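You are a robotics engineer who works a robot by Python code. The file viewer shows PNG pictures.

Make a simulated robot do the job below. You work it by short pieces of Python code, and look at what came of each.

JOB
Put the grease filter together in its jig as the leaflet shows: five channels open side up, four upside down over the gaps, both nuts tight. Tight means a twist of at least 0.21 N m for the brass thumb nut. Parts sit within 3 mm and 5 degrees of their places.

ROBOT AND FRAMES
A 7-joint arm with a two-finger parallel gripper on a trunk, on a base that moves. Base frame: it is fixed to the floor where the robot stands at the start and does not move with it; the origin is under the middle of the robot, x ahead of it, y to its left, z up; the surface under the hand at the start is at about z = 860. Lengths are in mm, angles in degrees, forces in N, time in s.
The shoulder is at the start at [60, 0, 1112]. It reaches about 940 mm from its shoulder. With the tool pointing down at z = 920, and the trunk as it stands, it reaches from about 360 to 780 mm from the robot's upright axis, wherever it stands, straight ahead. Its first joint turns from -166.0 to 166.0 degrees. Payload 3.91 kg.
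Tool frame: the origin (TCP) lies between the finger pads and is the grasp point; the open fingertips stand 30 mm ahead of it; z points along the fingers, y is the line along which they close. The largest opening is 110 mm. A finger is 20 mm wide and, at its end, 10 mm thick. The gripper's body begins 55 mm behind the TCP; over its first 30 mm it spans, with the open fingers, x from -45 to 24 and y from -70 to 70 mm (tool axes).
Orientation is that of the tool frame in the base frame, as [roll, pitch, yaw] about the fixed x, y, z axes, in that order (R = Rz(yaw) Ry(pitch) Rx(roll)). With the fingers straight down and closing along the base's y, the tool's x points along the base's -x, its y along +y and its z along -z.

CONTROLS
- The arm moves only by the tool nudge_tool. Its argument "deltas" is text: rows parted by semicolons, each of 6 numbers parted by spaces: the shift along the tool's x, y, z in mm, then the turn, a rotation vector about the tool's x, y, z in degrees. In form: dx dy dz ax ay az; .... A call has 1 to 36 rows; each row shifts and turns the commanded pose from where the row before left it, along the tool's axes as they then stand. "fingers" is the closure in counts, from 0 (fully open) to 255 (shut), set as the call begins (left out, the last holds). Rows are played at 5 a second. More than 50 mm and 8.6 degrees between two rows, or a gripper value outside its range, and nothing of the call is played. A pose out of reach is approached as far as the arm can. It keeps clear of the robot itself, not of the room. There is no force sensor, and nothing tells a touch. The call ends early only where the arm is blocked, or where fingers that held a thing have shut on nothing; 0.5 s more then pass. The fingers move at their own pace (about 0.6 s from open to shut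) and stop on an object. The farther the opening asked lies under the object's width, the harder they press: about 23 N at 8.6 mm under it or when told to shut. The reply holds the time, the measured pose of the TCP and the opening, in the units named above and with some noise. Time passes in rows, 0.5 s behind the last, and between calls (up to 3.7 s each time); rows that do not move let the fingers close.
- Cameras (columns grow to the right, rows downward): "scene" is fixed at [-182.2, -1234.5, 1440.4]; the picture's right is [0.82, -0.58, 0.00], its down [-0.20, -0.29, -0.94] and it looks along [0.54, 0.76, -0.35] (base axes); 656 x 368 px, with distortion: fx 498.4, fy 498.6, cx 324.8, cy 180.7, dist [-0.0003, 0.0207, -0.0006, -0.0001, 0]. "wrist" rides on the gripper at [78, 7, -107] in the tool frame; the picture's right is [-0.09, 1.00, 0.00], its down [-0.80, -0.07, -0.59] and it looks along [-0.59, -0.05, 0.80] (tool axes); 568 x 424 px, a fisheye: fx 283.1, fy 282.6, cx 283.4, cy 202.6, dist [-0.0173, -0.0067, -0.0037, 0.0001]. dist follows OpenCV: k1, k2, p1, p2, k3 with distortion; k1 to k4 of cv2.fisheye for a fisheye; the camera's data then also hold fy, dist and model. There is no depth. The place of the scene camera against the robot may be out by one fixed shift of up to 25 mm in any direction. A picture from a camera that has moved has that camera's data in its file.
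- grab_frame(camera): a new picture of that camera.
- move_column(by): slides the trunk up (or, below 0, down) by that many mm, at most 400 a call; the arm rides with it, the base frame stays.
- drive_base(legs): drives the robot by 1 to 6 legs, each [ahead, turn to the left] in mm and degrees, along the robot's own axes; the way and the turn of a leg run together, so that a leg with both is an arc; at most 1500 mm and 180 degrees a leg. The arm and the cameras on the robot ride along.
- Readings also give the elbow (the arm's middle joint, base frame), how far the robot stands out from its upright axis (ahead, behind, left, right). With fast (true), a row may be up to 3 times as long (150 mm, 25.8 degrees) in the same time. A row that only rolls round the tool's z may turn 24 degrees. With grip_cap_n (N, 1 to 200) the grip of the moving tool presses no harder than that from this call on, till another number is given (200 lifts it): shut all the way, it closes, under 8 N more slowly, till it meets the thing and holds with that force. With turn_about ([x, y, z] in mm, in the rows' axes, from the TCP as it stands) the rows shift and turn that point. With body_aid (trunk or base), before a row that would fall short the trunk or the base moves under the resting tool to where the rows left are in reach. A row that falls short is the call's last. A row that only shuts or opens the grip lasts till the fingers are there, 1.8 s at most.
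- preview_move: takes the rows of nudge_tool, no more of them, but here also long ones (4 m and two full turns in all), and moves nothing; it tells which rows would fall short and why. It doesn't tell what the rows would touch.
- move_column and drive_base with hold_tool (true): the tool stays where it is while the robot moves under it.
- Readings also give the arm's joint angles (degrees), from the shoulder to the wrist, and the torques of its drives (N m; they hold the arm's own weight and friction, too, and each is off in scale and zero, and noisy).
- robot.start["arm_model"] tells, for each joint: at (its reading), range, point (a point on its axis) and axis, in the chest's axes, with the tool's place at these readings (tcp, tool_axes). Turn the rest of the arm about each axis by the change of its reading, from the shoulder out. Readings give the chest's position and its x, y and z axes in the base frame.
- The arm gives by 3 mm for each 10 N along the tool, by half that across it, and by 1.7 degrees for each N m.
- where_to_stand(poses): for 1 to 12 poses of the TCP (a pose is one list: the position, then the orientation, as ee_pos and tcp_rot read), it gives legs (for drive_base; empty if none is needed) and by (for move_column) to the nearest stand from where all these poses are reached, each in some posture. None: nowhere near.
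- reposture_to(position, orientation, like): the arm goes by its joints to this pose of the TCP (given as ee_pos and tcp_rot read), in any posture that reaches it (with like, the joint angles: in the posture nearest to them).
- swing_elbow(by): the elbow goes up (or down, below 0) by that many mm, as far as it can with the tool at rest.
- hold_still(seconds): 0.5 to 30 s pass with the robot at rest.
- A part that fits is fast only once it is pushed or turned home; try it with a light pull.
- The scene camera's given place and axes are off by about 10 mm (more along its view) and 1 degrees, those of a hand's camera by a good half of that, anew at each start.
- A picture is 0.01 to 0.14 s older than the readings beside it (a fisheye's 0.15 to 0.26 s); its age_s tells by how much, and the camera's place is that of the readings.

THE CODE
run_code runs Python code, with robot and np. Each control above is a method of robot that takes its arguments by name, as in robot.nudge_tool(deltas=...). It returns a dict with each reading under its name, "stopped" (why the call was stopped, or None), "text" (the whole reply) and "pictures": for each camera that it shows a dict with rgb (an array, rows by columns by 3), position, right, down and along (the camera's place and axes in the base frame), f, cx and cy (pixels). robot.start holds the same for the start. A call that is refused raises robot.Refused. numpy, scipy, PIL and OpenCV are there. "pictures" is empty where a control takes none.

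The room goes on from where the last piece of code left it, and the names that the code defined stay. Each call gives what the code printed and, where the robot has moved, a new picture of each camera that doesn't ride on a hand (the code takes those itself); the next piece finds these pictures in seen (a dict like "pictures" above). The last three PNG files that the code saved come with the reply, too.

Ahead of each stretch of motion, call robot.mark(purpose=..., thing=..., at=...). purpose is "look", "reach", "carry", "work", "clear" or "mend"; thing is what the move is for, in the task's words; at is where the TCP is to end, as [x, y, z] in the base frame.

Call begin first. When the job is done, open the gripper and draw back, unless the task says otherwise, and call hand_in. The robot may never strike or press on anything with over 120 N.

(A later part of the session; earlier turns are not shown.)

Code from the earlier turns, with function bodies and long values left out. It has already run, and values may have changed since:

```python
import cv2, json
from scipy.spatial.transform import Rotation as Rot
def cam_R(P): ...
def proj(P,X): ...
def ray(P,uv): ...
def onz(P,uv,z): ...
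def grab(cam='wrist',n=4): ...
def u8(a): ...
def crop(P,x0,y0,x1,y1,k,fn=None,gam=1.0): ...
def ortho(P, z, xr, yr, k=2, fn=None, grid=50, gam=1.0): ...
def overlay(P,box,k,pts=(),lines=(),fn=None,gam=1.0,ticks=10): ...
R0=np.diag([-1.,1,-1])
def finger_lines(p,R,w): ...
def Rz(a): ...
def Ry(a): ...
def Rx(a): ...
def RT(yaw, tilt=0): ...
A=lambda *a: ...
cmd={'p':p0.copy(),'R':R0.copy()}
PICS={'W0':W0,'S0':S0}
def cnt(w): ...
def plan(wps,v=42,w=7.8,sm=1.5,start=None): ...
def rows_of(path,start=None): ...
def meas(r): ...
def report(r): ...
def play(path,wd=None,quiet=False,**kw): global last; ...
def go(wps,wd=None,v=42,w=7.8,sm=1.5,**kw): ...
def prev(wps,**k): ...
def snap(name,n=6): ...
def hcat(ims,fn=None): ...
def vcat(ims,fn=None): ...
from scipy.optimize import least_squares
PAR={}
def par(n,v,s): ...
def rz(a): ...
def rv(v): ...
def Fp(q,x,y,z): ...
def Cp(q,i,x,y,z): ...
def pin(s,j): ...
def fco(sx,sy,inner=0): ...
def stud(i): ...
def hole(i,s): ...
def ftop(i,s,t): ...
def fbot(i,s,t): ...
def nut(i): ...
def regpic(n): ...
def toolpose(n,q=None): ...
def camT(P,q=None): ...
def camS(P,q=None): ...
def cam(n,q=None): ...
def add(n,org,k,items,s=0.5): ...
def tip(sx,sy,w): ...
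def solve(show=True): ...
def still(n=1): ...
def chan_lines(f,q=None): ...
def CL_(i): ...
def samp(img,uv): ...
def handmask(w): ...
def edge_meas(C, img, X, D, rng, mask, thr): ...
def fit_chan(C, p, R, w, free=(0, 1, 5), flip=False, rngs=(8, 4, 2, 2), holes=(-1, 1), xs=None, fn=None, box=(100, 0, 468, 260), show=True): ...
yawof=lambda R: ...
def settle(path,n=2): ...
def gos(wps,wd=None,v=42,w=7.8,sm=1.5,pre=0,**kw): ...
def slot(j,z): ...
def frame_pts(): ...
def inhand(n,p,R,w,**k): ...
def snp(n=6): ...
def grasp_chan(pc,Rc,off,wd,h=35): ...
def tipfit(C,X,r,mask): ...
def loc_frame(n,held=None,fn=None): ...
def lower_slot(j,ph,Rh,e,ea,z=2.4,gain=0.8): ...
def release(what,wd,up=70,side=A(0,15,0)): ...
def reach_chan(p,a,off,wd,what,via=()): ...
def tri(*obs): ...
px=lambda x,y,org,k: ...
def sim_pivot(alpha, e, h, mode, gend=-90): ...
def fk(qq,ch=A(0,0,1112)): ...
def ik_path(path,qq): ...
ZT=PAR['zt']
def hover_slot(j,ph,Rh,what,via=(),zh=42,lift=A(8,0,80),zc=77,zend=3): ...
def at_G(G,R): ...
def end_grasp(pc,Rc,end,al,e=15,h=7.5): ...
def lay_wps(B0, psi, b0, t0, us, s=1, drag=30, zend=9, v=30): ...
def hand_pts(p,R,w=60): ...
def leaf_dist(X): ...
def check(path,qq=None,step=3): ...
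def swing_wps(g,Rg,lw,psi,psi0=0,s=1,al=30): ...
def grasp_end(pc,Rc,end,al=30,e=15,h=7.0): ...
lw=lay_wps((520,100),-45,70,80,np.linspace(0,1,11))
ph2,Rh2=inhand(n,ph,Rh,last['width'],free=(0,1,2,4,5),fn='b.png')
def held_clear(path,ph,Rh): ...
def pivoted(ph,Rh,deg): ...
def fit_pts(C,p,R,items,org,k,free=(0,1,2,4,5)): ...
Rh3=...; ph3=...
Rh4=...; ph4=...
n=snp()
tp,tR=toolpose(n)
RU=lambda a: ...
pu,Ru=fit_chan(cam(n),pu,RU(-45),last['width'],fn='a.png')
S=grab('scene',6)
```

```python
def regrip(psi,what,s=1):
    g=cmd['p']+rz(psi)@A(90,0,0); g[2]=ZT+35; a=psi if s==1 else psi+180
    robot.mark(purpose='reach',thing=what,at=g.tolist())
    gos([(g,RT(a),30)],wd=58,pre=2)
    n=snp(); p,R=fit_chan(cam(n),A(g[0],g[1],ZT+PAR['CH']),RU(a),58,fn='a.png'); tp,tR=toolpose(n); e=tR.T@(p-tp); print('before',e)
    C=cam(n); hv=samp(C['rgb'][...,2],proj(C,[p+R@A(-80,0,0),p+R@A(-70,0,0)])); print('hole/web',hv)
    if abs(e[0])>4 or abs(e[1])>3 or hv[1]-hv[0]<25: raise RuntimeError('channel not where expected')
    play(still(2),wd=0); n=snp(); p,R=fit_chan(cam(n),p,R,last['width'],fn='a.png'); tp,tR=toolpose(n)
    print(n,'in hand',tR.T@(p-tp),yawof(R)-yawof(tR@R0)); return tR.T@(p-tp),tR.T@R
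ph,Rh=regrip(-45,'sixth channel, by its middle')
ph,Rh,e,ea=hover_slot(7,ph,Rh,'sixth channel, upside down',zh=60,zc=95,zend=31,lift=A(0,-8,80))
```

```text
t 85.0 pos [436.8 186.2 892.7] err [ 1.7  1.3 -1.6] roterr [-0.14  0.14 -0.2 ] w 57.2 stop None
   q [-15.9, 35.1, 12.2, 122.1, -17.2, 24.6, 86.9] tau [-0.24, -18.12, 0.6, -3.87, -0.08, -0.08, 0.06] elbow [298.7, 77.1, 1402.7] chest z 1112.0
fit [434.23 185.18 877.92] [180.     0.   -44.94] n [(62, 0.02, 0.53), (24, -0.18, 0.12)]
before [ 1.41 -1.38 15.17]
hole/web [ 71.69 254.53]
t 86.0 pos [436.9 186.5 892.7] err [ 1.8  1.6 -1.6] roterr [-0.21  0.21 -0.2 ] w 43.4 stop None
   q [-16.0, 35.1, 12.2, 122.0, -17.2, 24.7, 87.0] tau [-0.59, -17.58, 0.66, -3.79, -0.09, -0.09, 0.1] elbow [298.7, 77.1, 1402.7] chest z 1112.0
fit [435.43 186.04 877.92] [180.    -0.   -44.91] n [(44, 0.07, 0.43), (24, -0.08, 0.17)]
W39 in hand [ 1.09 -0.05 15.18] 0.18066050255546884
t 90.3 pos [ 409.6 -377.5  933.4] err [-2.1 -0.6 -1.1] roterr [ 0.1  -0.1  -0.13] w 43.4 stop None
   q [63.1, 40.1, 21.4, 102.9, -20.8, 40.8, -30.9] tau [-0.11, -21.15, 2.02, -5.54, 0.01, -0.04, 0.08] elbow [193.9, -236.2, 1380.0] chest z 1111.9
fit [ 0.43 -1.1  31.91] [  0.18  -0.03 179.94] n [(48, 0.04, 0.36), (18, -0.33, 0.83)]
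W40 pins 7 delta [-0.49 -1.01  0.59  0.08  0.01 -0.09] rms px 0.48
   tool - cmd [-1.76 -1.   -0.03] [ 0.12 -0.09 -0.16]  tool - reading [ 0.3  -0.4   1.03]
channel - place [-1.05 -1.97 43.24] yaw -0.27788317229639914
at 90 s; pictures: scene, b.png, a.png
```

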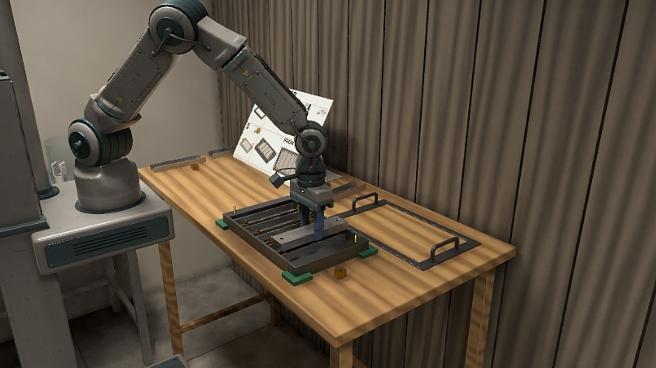

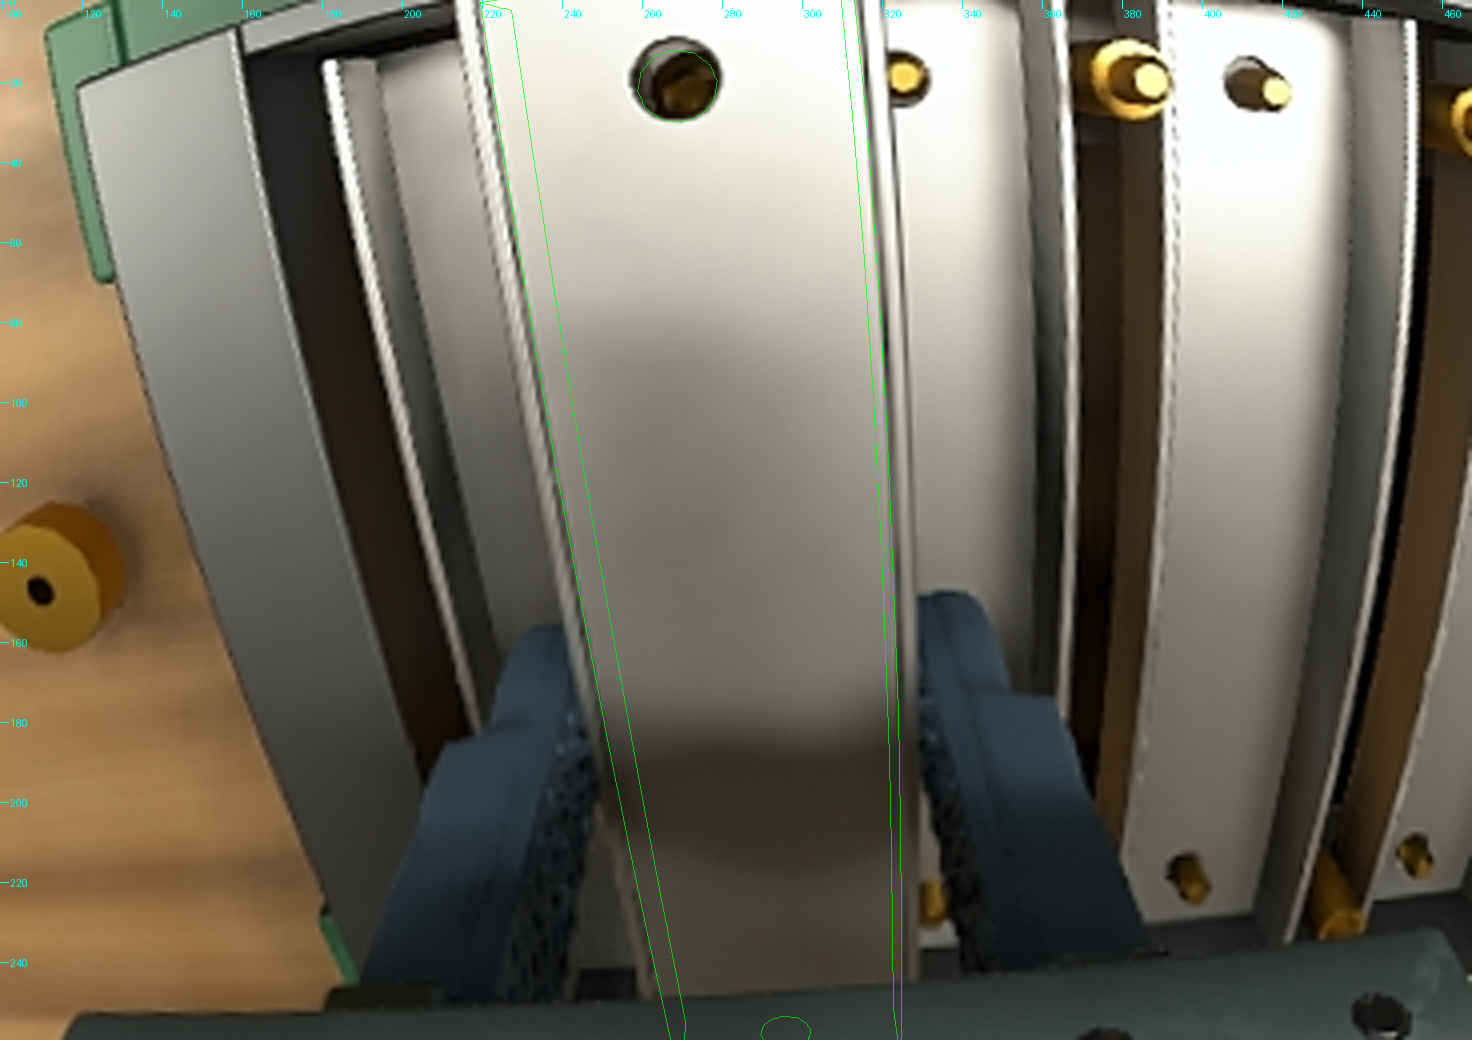

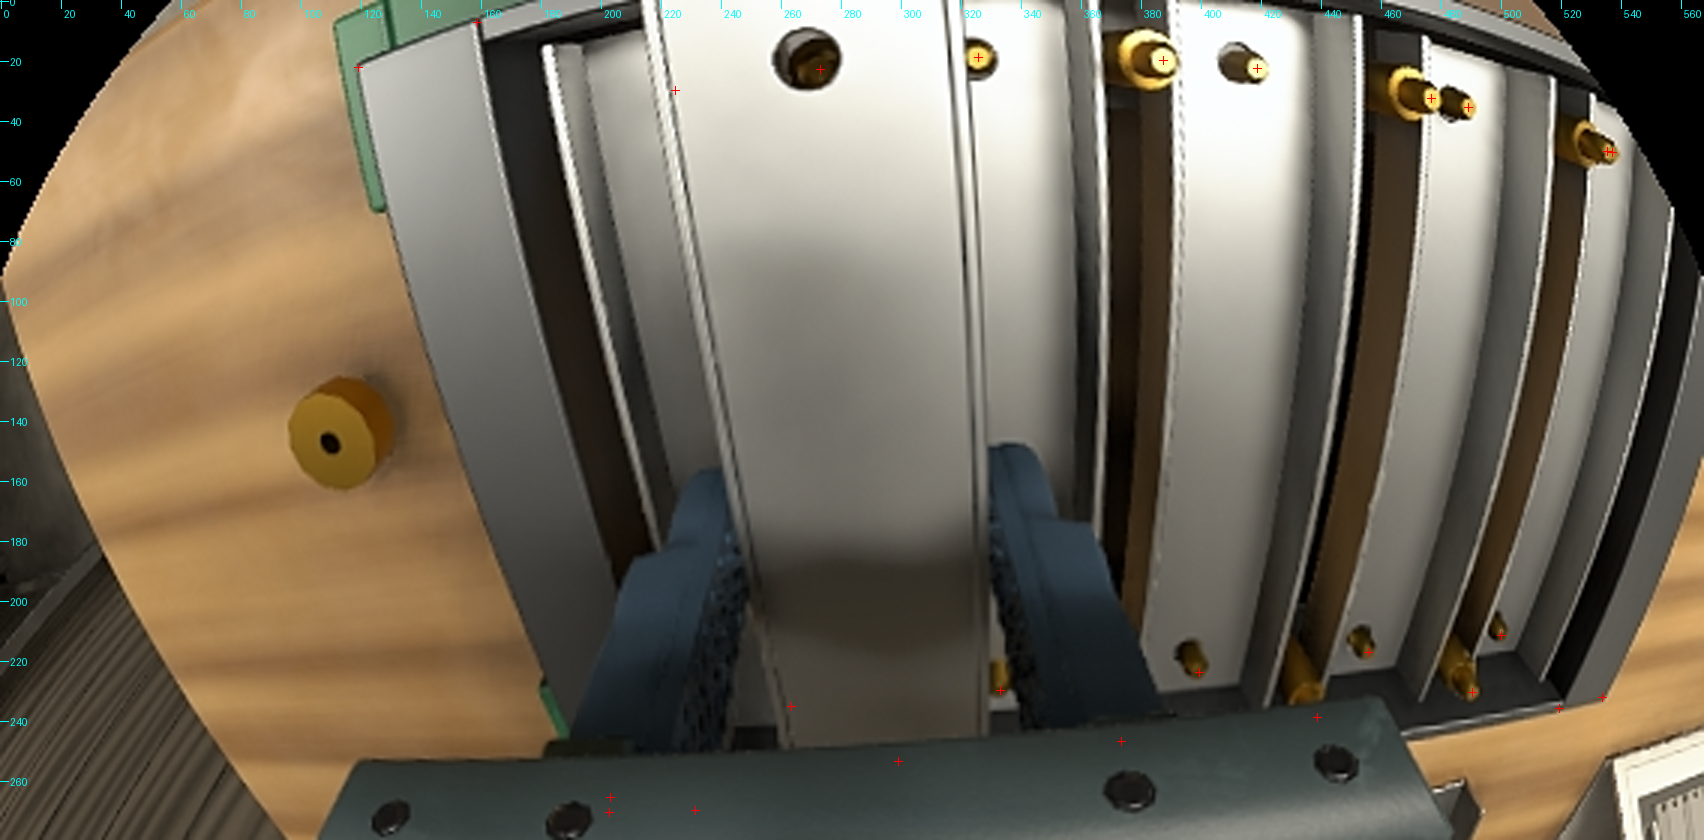

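```python
ph,Rh=inhand('W39',A(1.09,-.05,15.18),R0@RU(.18),43.4)
def by_hole(n,ph,Rh):
    p,_=inhand(n,ph,Rh,last['width'],free=(0,1),xs=[],rngs=(4,2,2)); print('   hole shift in hand',p-ph); return p
by_hole('W40',ph,Rh)
for j,uv in ((7,px(632,313,(20,0),6)),(1,px(957,116,(270,0),6))):
    zs=np.arange(22,34,.1); er=[np.linalg.norm(proj(cam('W7'),Fp(PAR,-PAR['PX'],(4-j)*PAR['PP'],z))-uv) for z in zs]; print('shoulder',zs[np.argmin(er)],min(er))
# leave out tips that overlap in the picture or lie at its rim
def loc_frame(n,held=None,fn=None,js=range(9)):
    C=cam(n); mask=handmask(PICS[n]['w']); fs=[];uv=[]
    if held is not None:
        m=np.zeros(mask.shape,np.uint8); pts=[held[0]+held[1]@A(x,y,z) for x in np.linspace(-95,95,8) for y in (-22,22) for z in (0,18.5)]
        cv2.fillConvexPoly(m,cv2.convexHull(np.round(proj(cam('T'),pts)).astype(np.int32)),1); mask=mask|(m>0)
    tall=proj(C,[pin(-1,j)(PAR) for j in (1,3,5,7)])
    for f,r in [(pin(-1,j),2.25) for j in js]+[(stud(1),2.4)]:
        u=proj(C,f(PAR)); dd=np.linalg.norm(tall-u,axis=1)
        if not(30<u[0]<530 and 6<u[1]<415) or mask[int(u[1]),int(u[0])] or ((dd>1e-6)&(dd<10)).any(): continue
        u=tipfit(C,f(PAR),r,mask)
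        if u is not None: fs.append(f);uv.append(u)
    X=np.array([f(PAR) for f in fs]); uv=np.array(uv); keys=[n+'_'+k for k in ('tx','ty','tz','rx','ry','rz')]
    def res(v):
        q=dict(PAR); q.update(zip(keys,v)); return np.r_[((proj(cam(n,q),X)-uv)/.3).ravel(),v/A(1.2,1.2,1,.1,.1,.15)]
    so=least_squares(res,np.zeros(6),loss='soft_l1',f_scale=1); PAR.update(zip(keys,so.x)); PICS[n]['auto']=(fs,uv)
    print(n,'pins',len(fs),'delta',so.x,'rms px %.2f'%(.3*np.sqrt((so.fun[:-6]**2).mean())))
    if fn: overlay(cam(n),(0,0,568,280),3,pts=frame_pts(),fn=fn,ticks=20)
    tp,tR=toolpose(n); print('   tool - cmd',tp-PICS[n]['cp'],Rot.from_matrix(tR@PICS[n]['cR'].T).as_rotvec(degrees=True),' tool - reading',tp-PICS[n]['tp'])
    return tp,tR
tp,tR=loc_frame('W40',(ph,Rh)); e=tp+tR@ph-slot(7,0); ea=yawof(tR@Rh)-PAR['fa']; print(e,ea)
overlay(camT(PICS['W40']),(180,0,360,260),5,lines=chan_lines(lambda x,y,z:ph+Rh@A(x,y,z)),fn='a.png')
```

```text
fit [ 1.09 -0.05 15.18] [  0.     0.   179.82] n [(44, 0.06, 0.42), (24, -0.09, 0.16)]
fit [ 1.21  0.02 15.18] [  0.     0.   179.82] n [(24, -0.26, 0.15)]
   hole shift in hand [0.12 0.07 0.  ]
shoulder 29.1000000000001 0.12577814705598142
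shoulder 28.900000000000098 0.05252323695638773
W40 pins 5 delta [-0.43 -0.67  0.2   0.    0.01 -0.04] rms px 0.12
   tool - cmd [-1.7  -0.65 -0.42] [ 0.05 -0.08 -0.11]  tool - reading [ 0.36 -0.05  0.64]
[-1.67 -0.63 59.58] -0.10457196199301644
at 90 s; pictures: a.png
```

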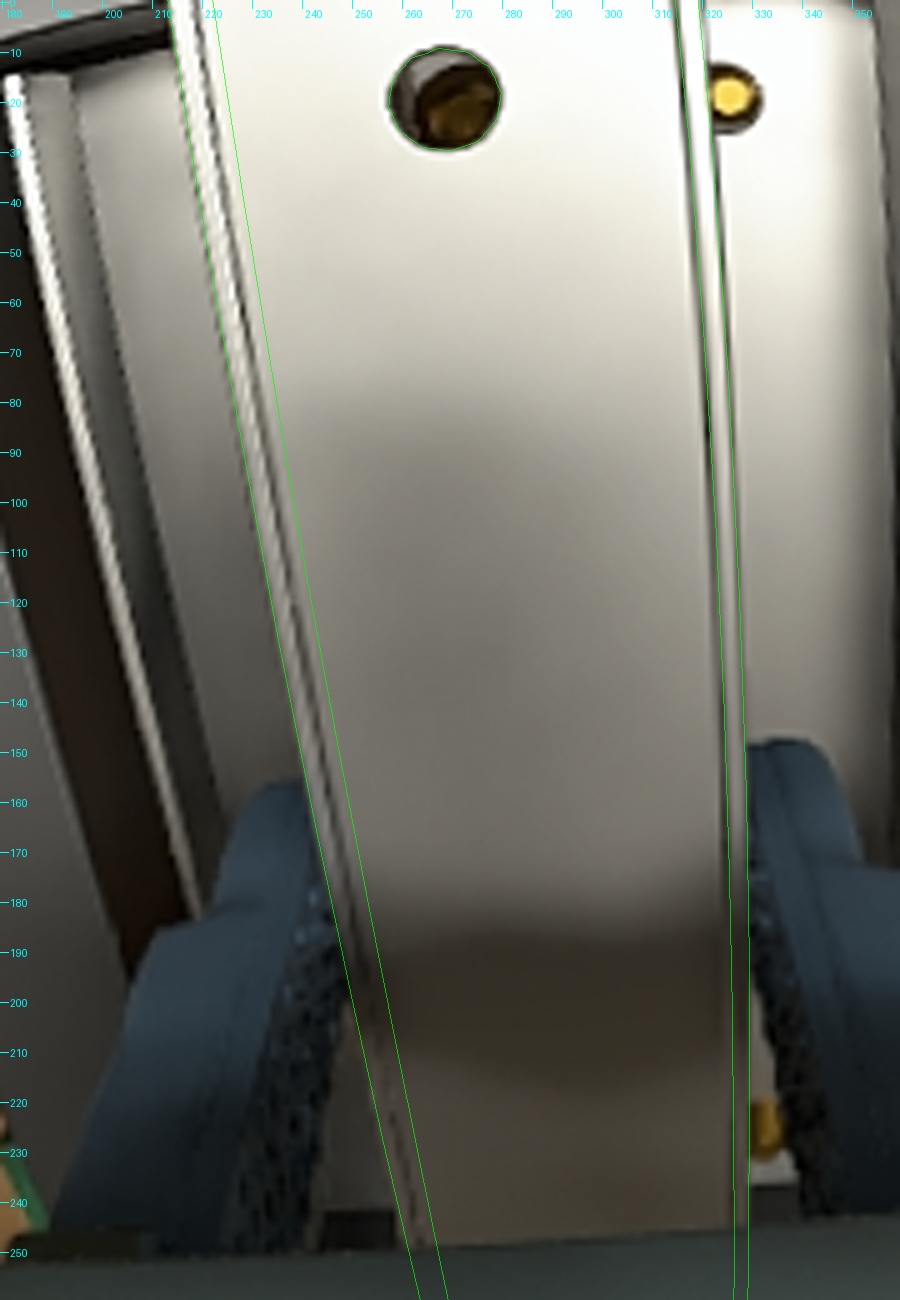

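```python
def lower_top(j,ph,Rh,e,ea,z=30.5,gain=0.75):
    g=cmd['p']-A(gain*e[0],gain*e[1],e[2]-z); Rg=rz(-gain*ea)@cmd['R']
    gos([(g+A(0,0,13),Rg,12),(g,Rg,5)])
    n=snp(); tp,tR=loc_frame(n,(ph,Rh),'a.png')
    print('channel - place',tp+tR@ph-slot(j,0),'yaw',yawof(tR@Rh)-PAR['fa'])
    S=grab('scene',6); overlay(S,(205,170,385,295),6,fn='b.png',gam=.8)
lower_top(7,ph,Rh,e,ea)
```

```text
t 92.0 pos [ 412.3 -377.1  904.1] err [-0.6 -0.7 -1.3] roterr [ 0.1  -0.2  -0.11] w 43.4 stop None
   q [61.7, 43.2, 19.8, 102.6, -22.0, 37.9, -29.9] tau [0.94, -19.99, 2.07, -4.9, 0.06, -0.33, 0.04] elbow [206.6, -248.6, 1364.7] chest z 1112.0
W41 pins 5 delta [-0.28 -0.04  0.86 -0.02  0.02 -0.09] rms px 0.11
   tool - cmd [-0.62 -0.98  0.26] [ 0.07 -0.09 -0.13]  tool - reading [-0.   -0.3   1.53]
channel - place [ 0.66 -0.48 31.18] yaw -0.050770226519022965
at 92 s; pictures: scene, a.png, b.png
```

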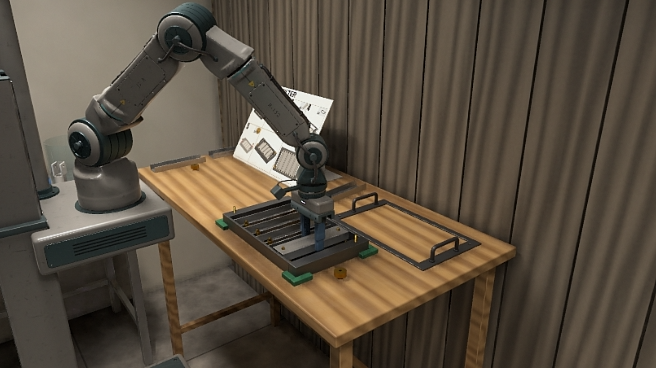

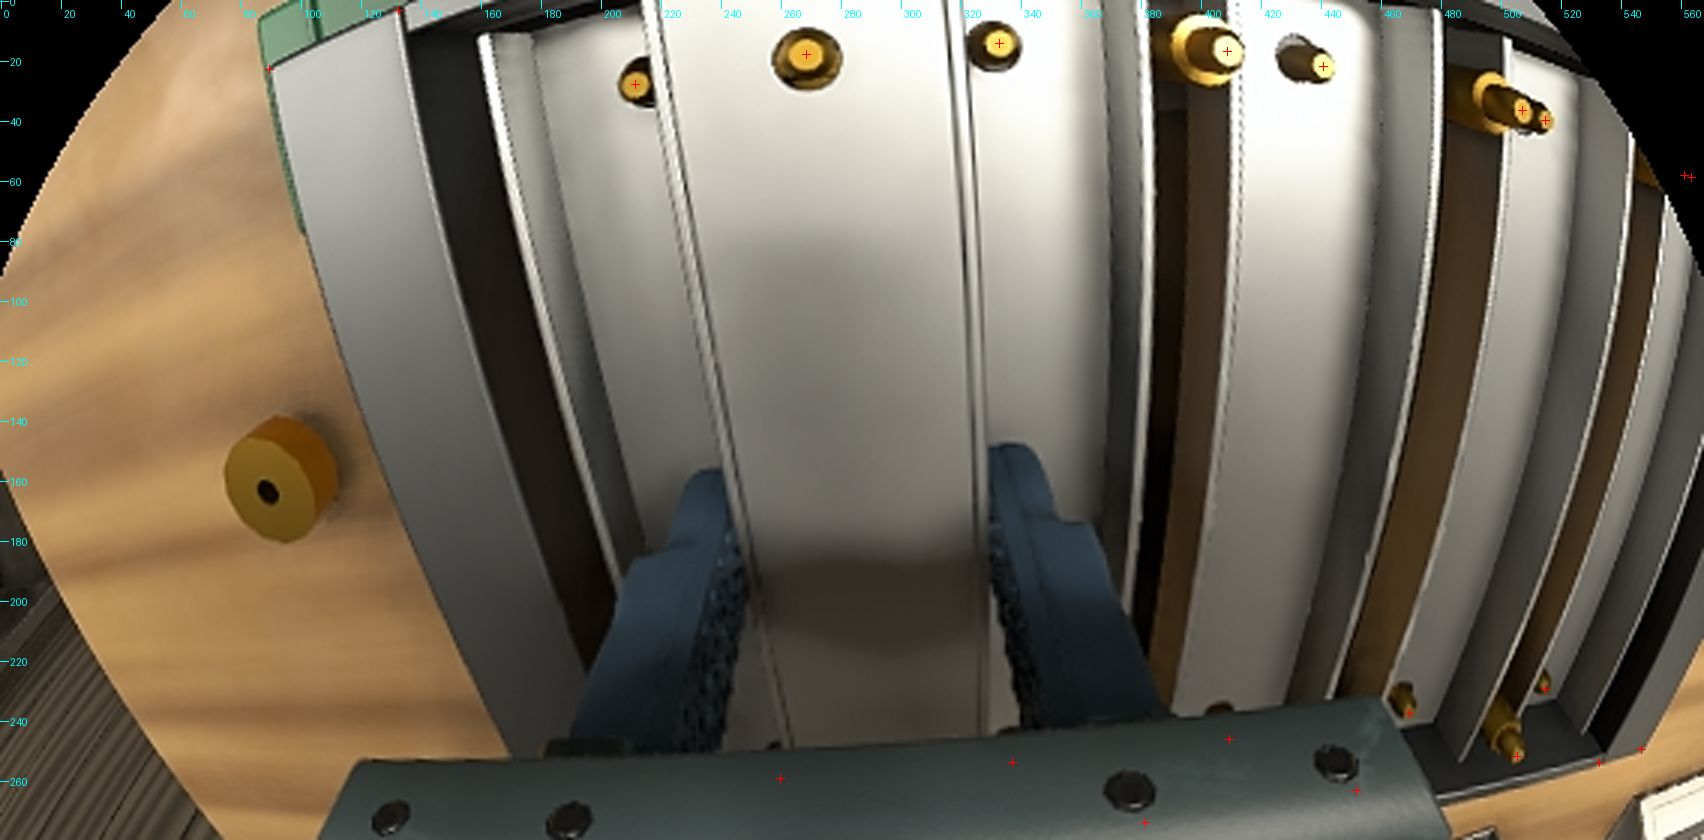

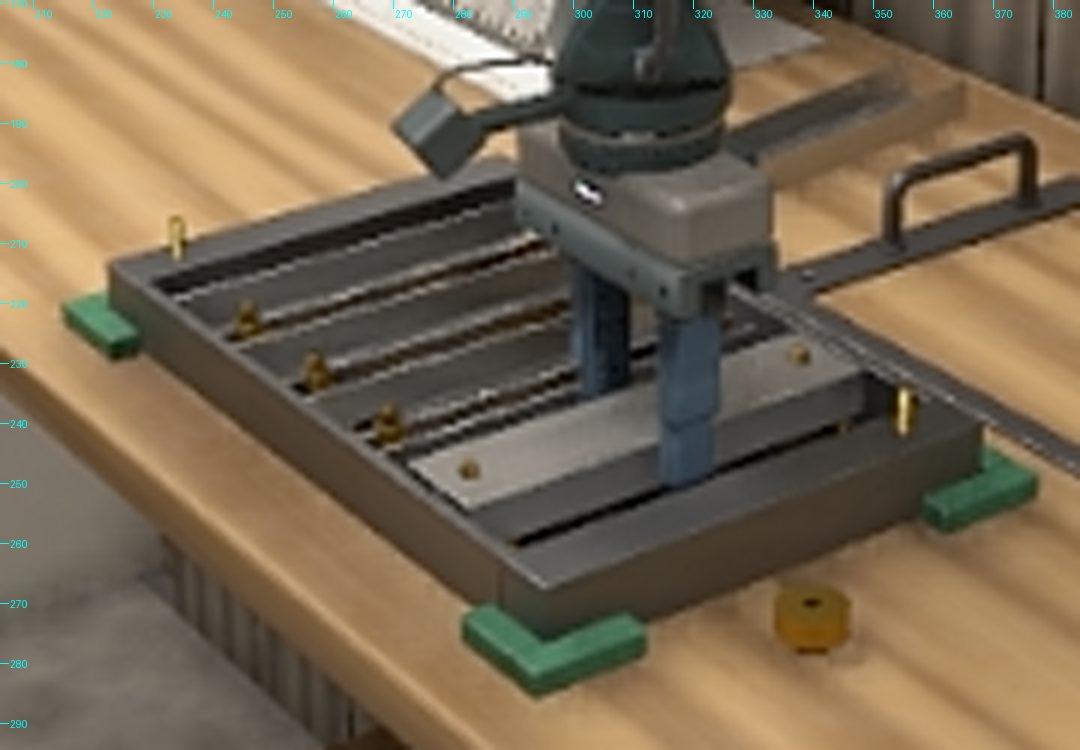

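```python
p6=Cp(PAR,6,0,0,0); R6=rz(PAR['c6a']); g,Rg=end_grasp(p6,R6,1,30)
lw=lay_wps((520,100),-45,70,80,np.linspace(0,1,11),zend=8.3); sw=swing_wps(g,Rg,lw,-45,psi0=PAR['c6a'])
st=(cmd['p']+A(0,15,70),cmd['R']); ap=[(g-Rg[:,2]*40+A(0,-40,35),Rg),(g-Rg[:,2]*36,Rg,30)]
check(plan(ap+[(g,Rg)]+sw+lw,start=st),step=5)
txt=robot.preview_move(deltas=rows_of([st]+[w[:2] for w in ap+[(g,Rg)]+sw+lw]))['text']; print(txt); assert txt.startswith('every')
release('sixth channel',50)
robot.mark(purpose='reach',thing='seventh channel, by its end',at=g.tolist())
gos(ap,wd=60)
N6=snp(); pc,Rc=fit_chan(cam(N6),p6,R6,60)
overlay(cam(N6),(0,0,568,300),3,lines=sum([CL_(i) for i in (6,8)],[]),fn='a.png',ticks=20)
```

```text
0 [ 415. -347.  975.] [ 62.  34.  23. 106. -19.  44. -30.   0.] [309. 356. 170. 206.]
5 [ 438. -145.  972.] [ 40.  28.  24. 119. -20.  46.  -3.   0.] [167. 200. 160. 201.]
10 [462.  61. 968.] [ 15.  34.  29. 113. -16.  56.  21.   0.] [128. 133. 148. 192.]
15 [486. 267. 964.] [ -7.  49.  32.  87. -11.  72.  37.   0.] [ 95.  89. 136. 181.]
20 [491. 424. 915.] [-26.  69.  32.  54. -10.  85.  44.   0.] [ 61.  52.  81. 126.]
25 [473. 381. 994.] [-24.  44.  26.  86. -16.  61.  60.   0.] [142. 163. 183. 224.]
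30 [ 465.  301. 1067.] [-40.  22.   9. 110. -44.  48.  99.   0.] [165. 269. 237. 278.]
35 [ 463.  203. 1074.] [-54.  25.  -4. 123. -75.  66. 144.   0.] [166. 276. 161. 221.]
40 [ 430.  190. 1021.] [-55.  31.  -2. 126. -71.  68. 155.   0.] [166. 269. 109. 169.]
45 [378. 242. 954.] [-42.  27.   9. 126. -48.  40. 136.   0.] [178. 271. 134. 171.]
49 [372. 248. 891.] [-19.  35.  22. 126. -33.  24. 113.   0.] [158. 214.  86. 121.]
min clearances hand-leaflet, arm-leaflet, body-table, arm-table [ 60.67  51.9   71.25 116.03] max dq [ 7.46  7.31  4.7   9.17  8.08  6.97 10.46]
every row is in reach
t 93.9 pos [ 411.2 -361.4  974.7] err [-1.7  0.  -0.7] roterr [ 0.   -0.2  -0.11] w 50.3 stop None
   q [63.1, 34.8, 22.8, 104.3, -18.2, 44.4, -31.5] tau [-0.42, -19.49, 2.02, -5.72, 0.12, 0.09, 0.09] elbow [184.5, -212.8, 1403.5] chest z 1111.9
t 99.0 pos [498.1 426.2 921.6] err [ 0.2 -0.9 -2.3] roterr [-0.01  0.1  -0.15] w 60.3 stop None
   q [-26.4, 69.9, 30.8, 50.7, -9.5, 87.1, 43.7] tau [-0.16, -26.35, 3.51, -6.21, 0.41, 0.34, -0.03] elbow [380.7, 182.4, 1210.9] chest z 1111.1
fit [383.94 419.26 859.27] [0.  0.  2.9] n [(56, 0.22, 0.24), (24, 0.19, 0.25)]
at 99 s; pictures: scene, a.png
```

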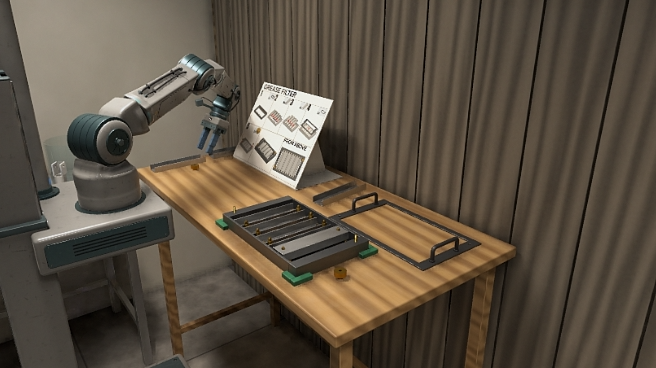

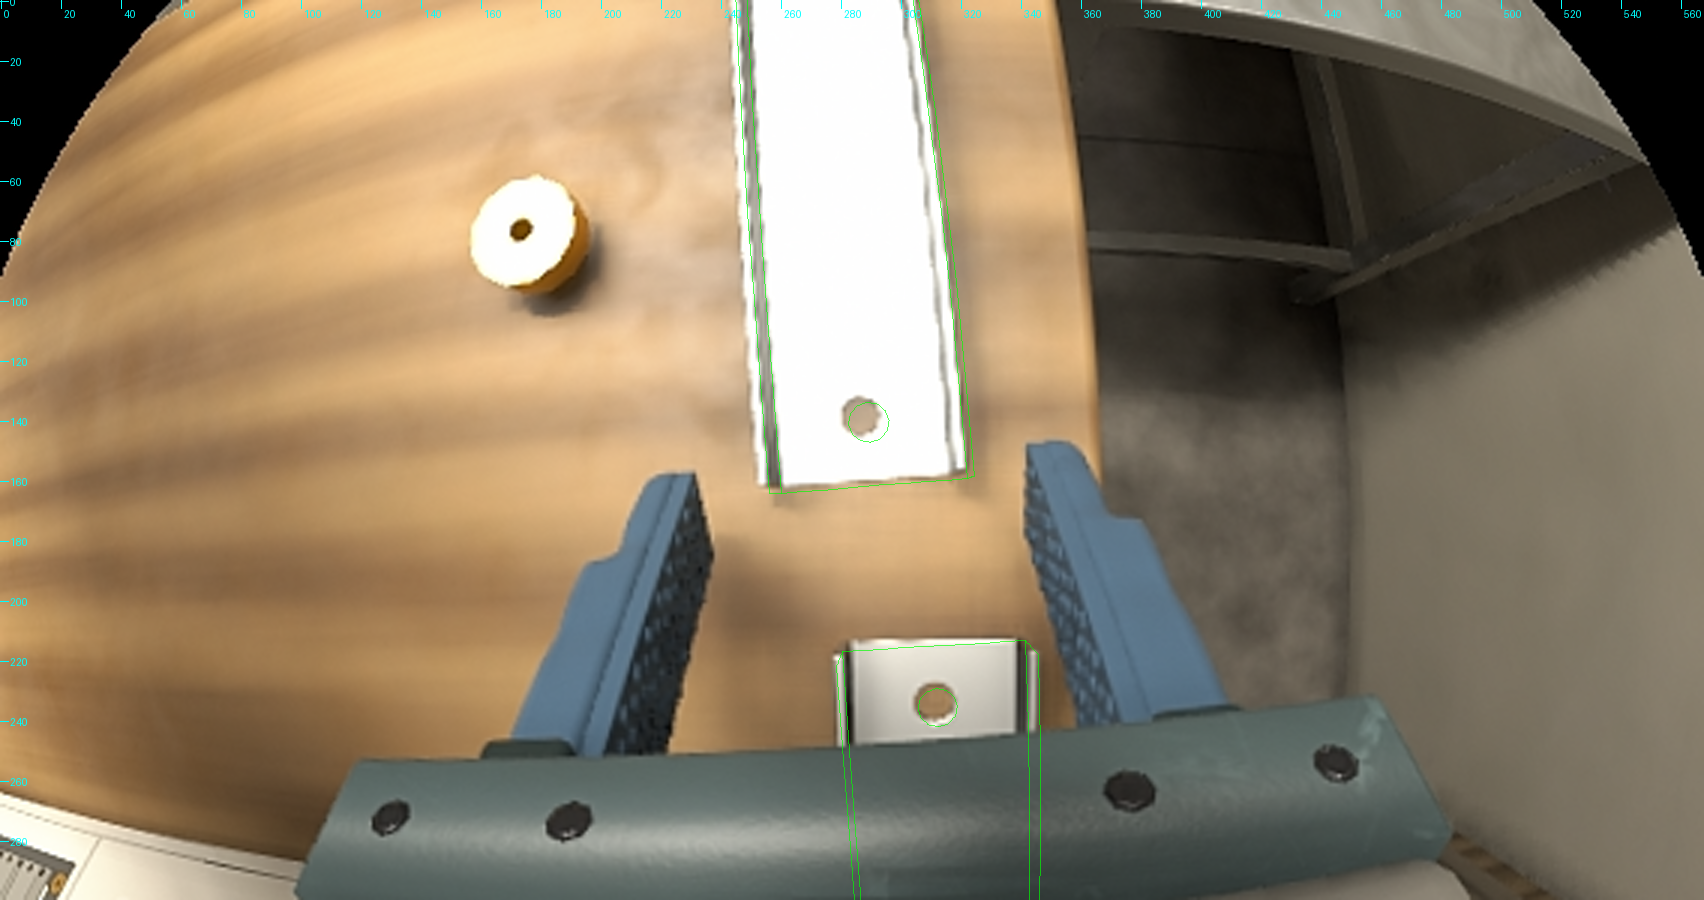

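```python
ph,Rh,g,Rg=grasp_end(pc,Rc,1,e=14.5,h=7.8)
sw=swing_wps(g,Rg,lw,-45,psi0=yawof(Rc))
assert held_clear(plan(sw)[1:],ph,Rh)>8
path=plan(sw+[(w[0],w[1],12) for w in lw[:3]]+[(w[0],w[1],22) for w in lw[3:10]]+[(lw[10][0],lw[10][1],12)],w=7.8); print(len(path))
robot.mark(purpose='work',thing='seventh channel, turning it upside down',at=lw[-1][0].tolist())
play(path)
n=snp(); overlay(cam(n),(100,0,468,260),3,fn='a.png',ticks=20)
S=grab('scene',6); overlay(camS(S),(150,130,290,210),8,fn='b.png',gam=.8)
```

```text
t 100.3 pos [480.7 424.  891.9] err [ 1.7 -0.1 -1.2] roterr [ 0.   0.  -0.2] w 60.3 stop None
   q [-25.8, 69.4, 30.4, 57.5, -9.3, 80.7, 44.4] tau [-0.39, -26.33, 3.51, -5.93, 0.42, 0.41, 0.04] elbow [383.4, 176.6, 1213.3] chest z 1111.1
fit [383.9  419.29 859.27] [0.   0.   2.97] n [(55, -0.1, 0.23), (24, 0.03, 0.19)]
hole/web [118.15 254.77]
t 101.2 pos [480.4 423.9 892.2] err [ 1.4 -0.2 -0.9] roterr [ 0.   0.  -0.2] w 43.4 stop None
   q [-25.8, 69.3, 30.4, 57.8, -9.3, 80.6, 44.5] tau [0.49, -27.32, 3.59, -5.53, 0.54, 0.43, 0.07] elbow [379.3, 177.6, 1214.8] chest z 1111.1
fit [383.6  418.85 859.27] [0.   0.   2.77] n [(45, 0.12, 0.27), (24, 0.11, 0.19)]
W44 tip in channel [80.91  0.23  6.98]
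lowest [24. 26. 26. 27. 31. 36. 40. 34. 26. 21. 19. 21. 25. 26. 22. 19. 19.] leaflet 45
33
t 108.3 pos [371.5 248.8 889.5] err [-0.   0.3 -1.1] roterr [-0.5  -0.07 -0.1 ] w 43.4 stop None
   q [-20.5, 35.1, 21.5, 126.0, -32.3, 24.3, 113.5] tau [-0.03, -15.86, 1.26, -3.41, 0.14, 0.01, 0.1] elbow [284.9, 99.0, 1401.8] chest z 1111.5
at 108 s; pictures: scene, a.png, b.png
```

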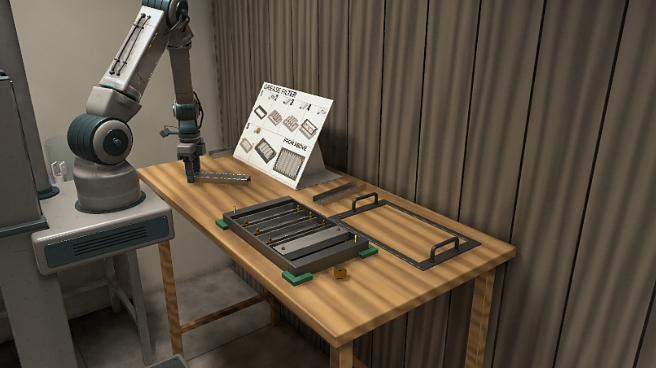

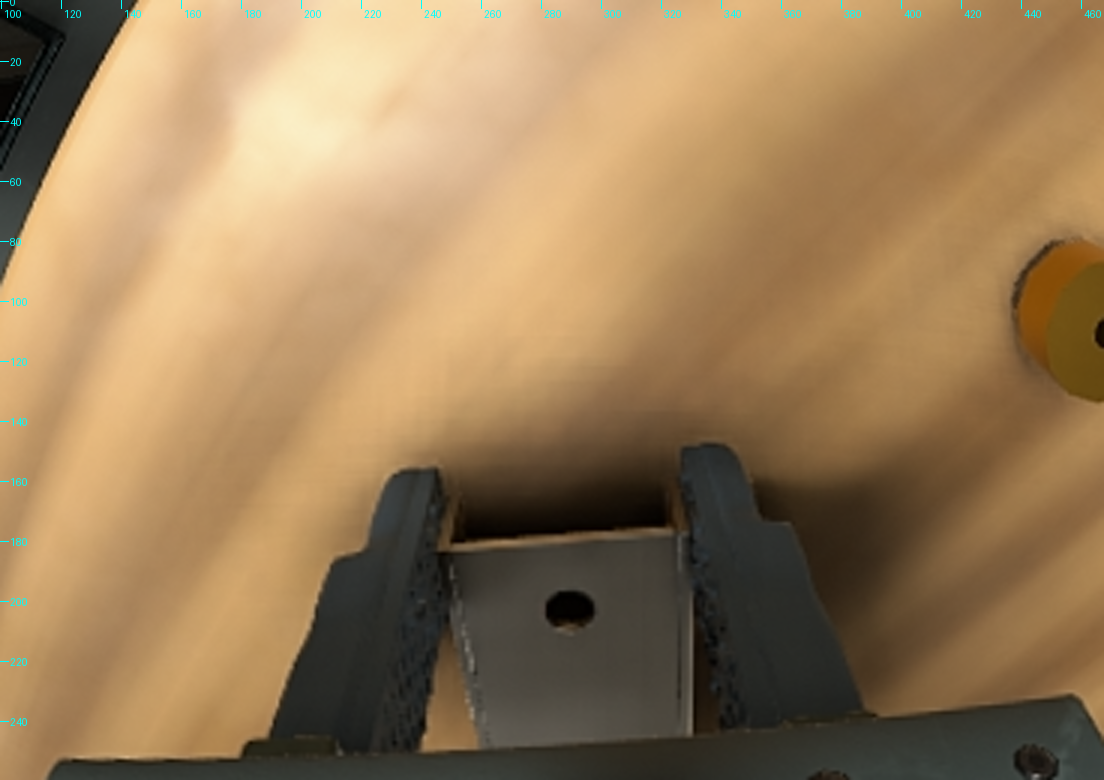

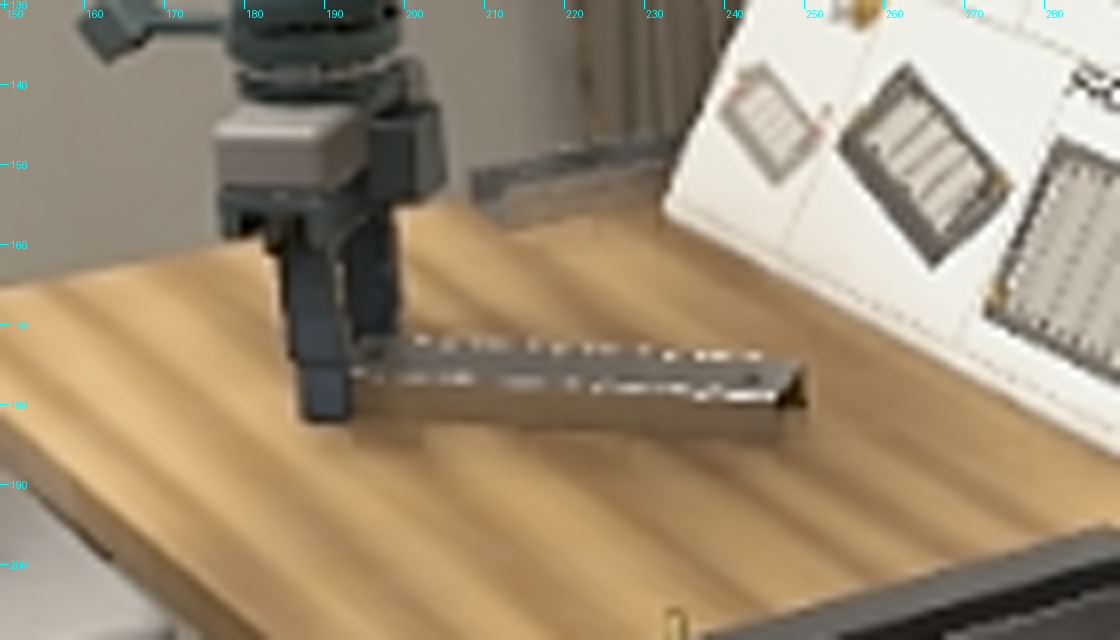

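```python
def hover_top(j,ph,Rh,what,lift=A(0,-8,80)):
    Rg=rz(PAR['fa']-yawof(R0@Rh))@R0; g=slot(j,0)-Rg@ph
    robot.mark(purpose='carry',thing=what,at=(g+A(0,0,31)).tolist())
    gos([(cmd['p']+lift,cmd['R'],35),(g+A(0,20,95),Rg),(g+A(0,0,60),Rg,25)])
    n=snp(); p=by_hole(n,ph,Rh); tp,tR=loc_frame(n,(ph,Rh),'a.png')
    e=tp+tR@p-slot(j,0); ea=yawof(tR@Rh)-PAR['fa']; print('channel - place',e,'yaw',ea)
    assert np.linalg.norm(p-ph)<.6 and np.abs(e[:2]).max()<3 and abs(ea)<.7
    return e,ea
ph,Rh=regrip(-45,'seventh channel, by its middle')
e,ea=hover_top(5,ph,Rh,'seventh channel, upside down')
lower_top(5,ph,Rh,e,ea)
```

```text
t 110.5 pos [434.9 183.2 894. ] err [-0.2 -1.7 -0.3] roterr [-0.21  0.21 -0.1 ] w 58.4 stop None
   q [-5.6, 36.7, 24.5, 122.3, -32.6, 27.6, 100.4] tau [-0.43, -17.68, 1.7, -3.7, -0.05, -0.11, 0.05] elbow [310.3, 40.9, 1393.2] chest z 1110.1
fit [436.51 183.76 877.92] [180.     0.   -45.03] n [(66, 0.04, 0.4), (24, -0.11, 0.14)]
before [-0.76  0.83 15.88]
hole/web [ 67.99 254.58]
t 111.3 pos [434.8 183.5 893.9] err [-0.3 -1.4 -0.4] roterr [-0.28  0.14 -0.1 ] w 43.2 stop None
   q [-5.7, 36.7, 24.4, 122.3, -32.6, 27.6, 100.4] tau [-0.6, -17.56, 1.95, -3.75, -0.08, -0.2, 0.05] elbow [313.0, 41.6, 1396.7] chest z 1110.1
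fit [435.73 183.34 877.92] [180.     0.   -44.89] n [(47, 0.22, 0.4), (24, -0.12, 0.15)]
W47 in hand [-0.67 -0.11 15.83] 0.15284215130846945
t 115.2 pos [ 408.3 -317.6  933.1] err [-0.8  1.4 -2. ] roterr [-0.1   0.2  -0.26] w 43.2 stop None
   q [71.2, 39.9, 37.3, 111.6, -36.6, 41.0, -12.0] tau [-0.09, -19.15, 3.39, -4.72, 0.01, -0.02, 0.08] elbow [165.5, -244.1, 1380.1] chest z 1111.9
fit [-0.56  0.   15.83] [  0.23  -0.09 179.85] n [(24, -0.22, 0.13)]
   hole shift in hand [ 0.11  0.11 -0.  ]
W48 pins 5 delta [-0.05 -0.15  0.31  0.03  0.01 -0.08] rms px 0.16
   tool - cmd [-0.63  0.28 -0.8 ] [ 0.    0.15 -0.23]  tool - reading [ 0.15 -1.09  1.21]
channel - place [-0.78  0.39 59.2 ] yaw -0.23236963446697556
t 116.9 pos [ 409.2 -318.9  905. ] err [-0.5  0.4 -1.4] roterr [-0.1  -0.1  -0.03] w 43.2 stop None
   q [69.3, 42.7, 34.5, 111.8, -39.0, 37.5, -10.5] tau [0.8, -19.02, 1.99, -5.07, -0.4, 0.03, 0.05] elbow [180.5, -255.7, 1369.8] chest z 1111.9
W49 pins 5 delta [-0.56 -0.81  0.45 -0.04 -0.   -0.08] rms px 0.13
   tool - cmd [-0.84 -0.51 -0.17] [-0.11 -0.09 -0.08]  tool - reading [-0.37 -0.88  1.23]
channel - place [-0.23 -0.83 31.12] yaw 0.09822149299331906
at 117 s; pictures: scene, a.png, b.png
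```

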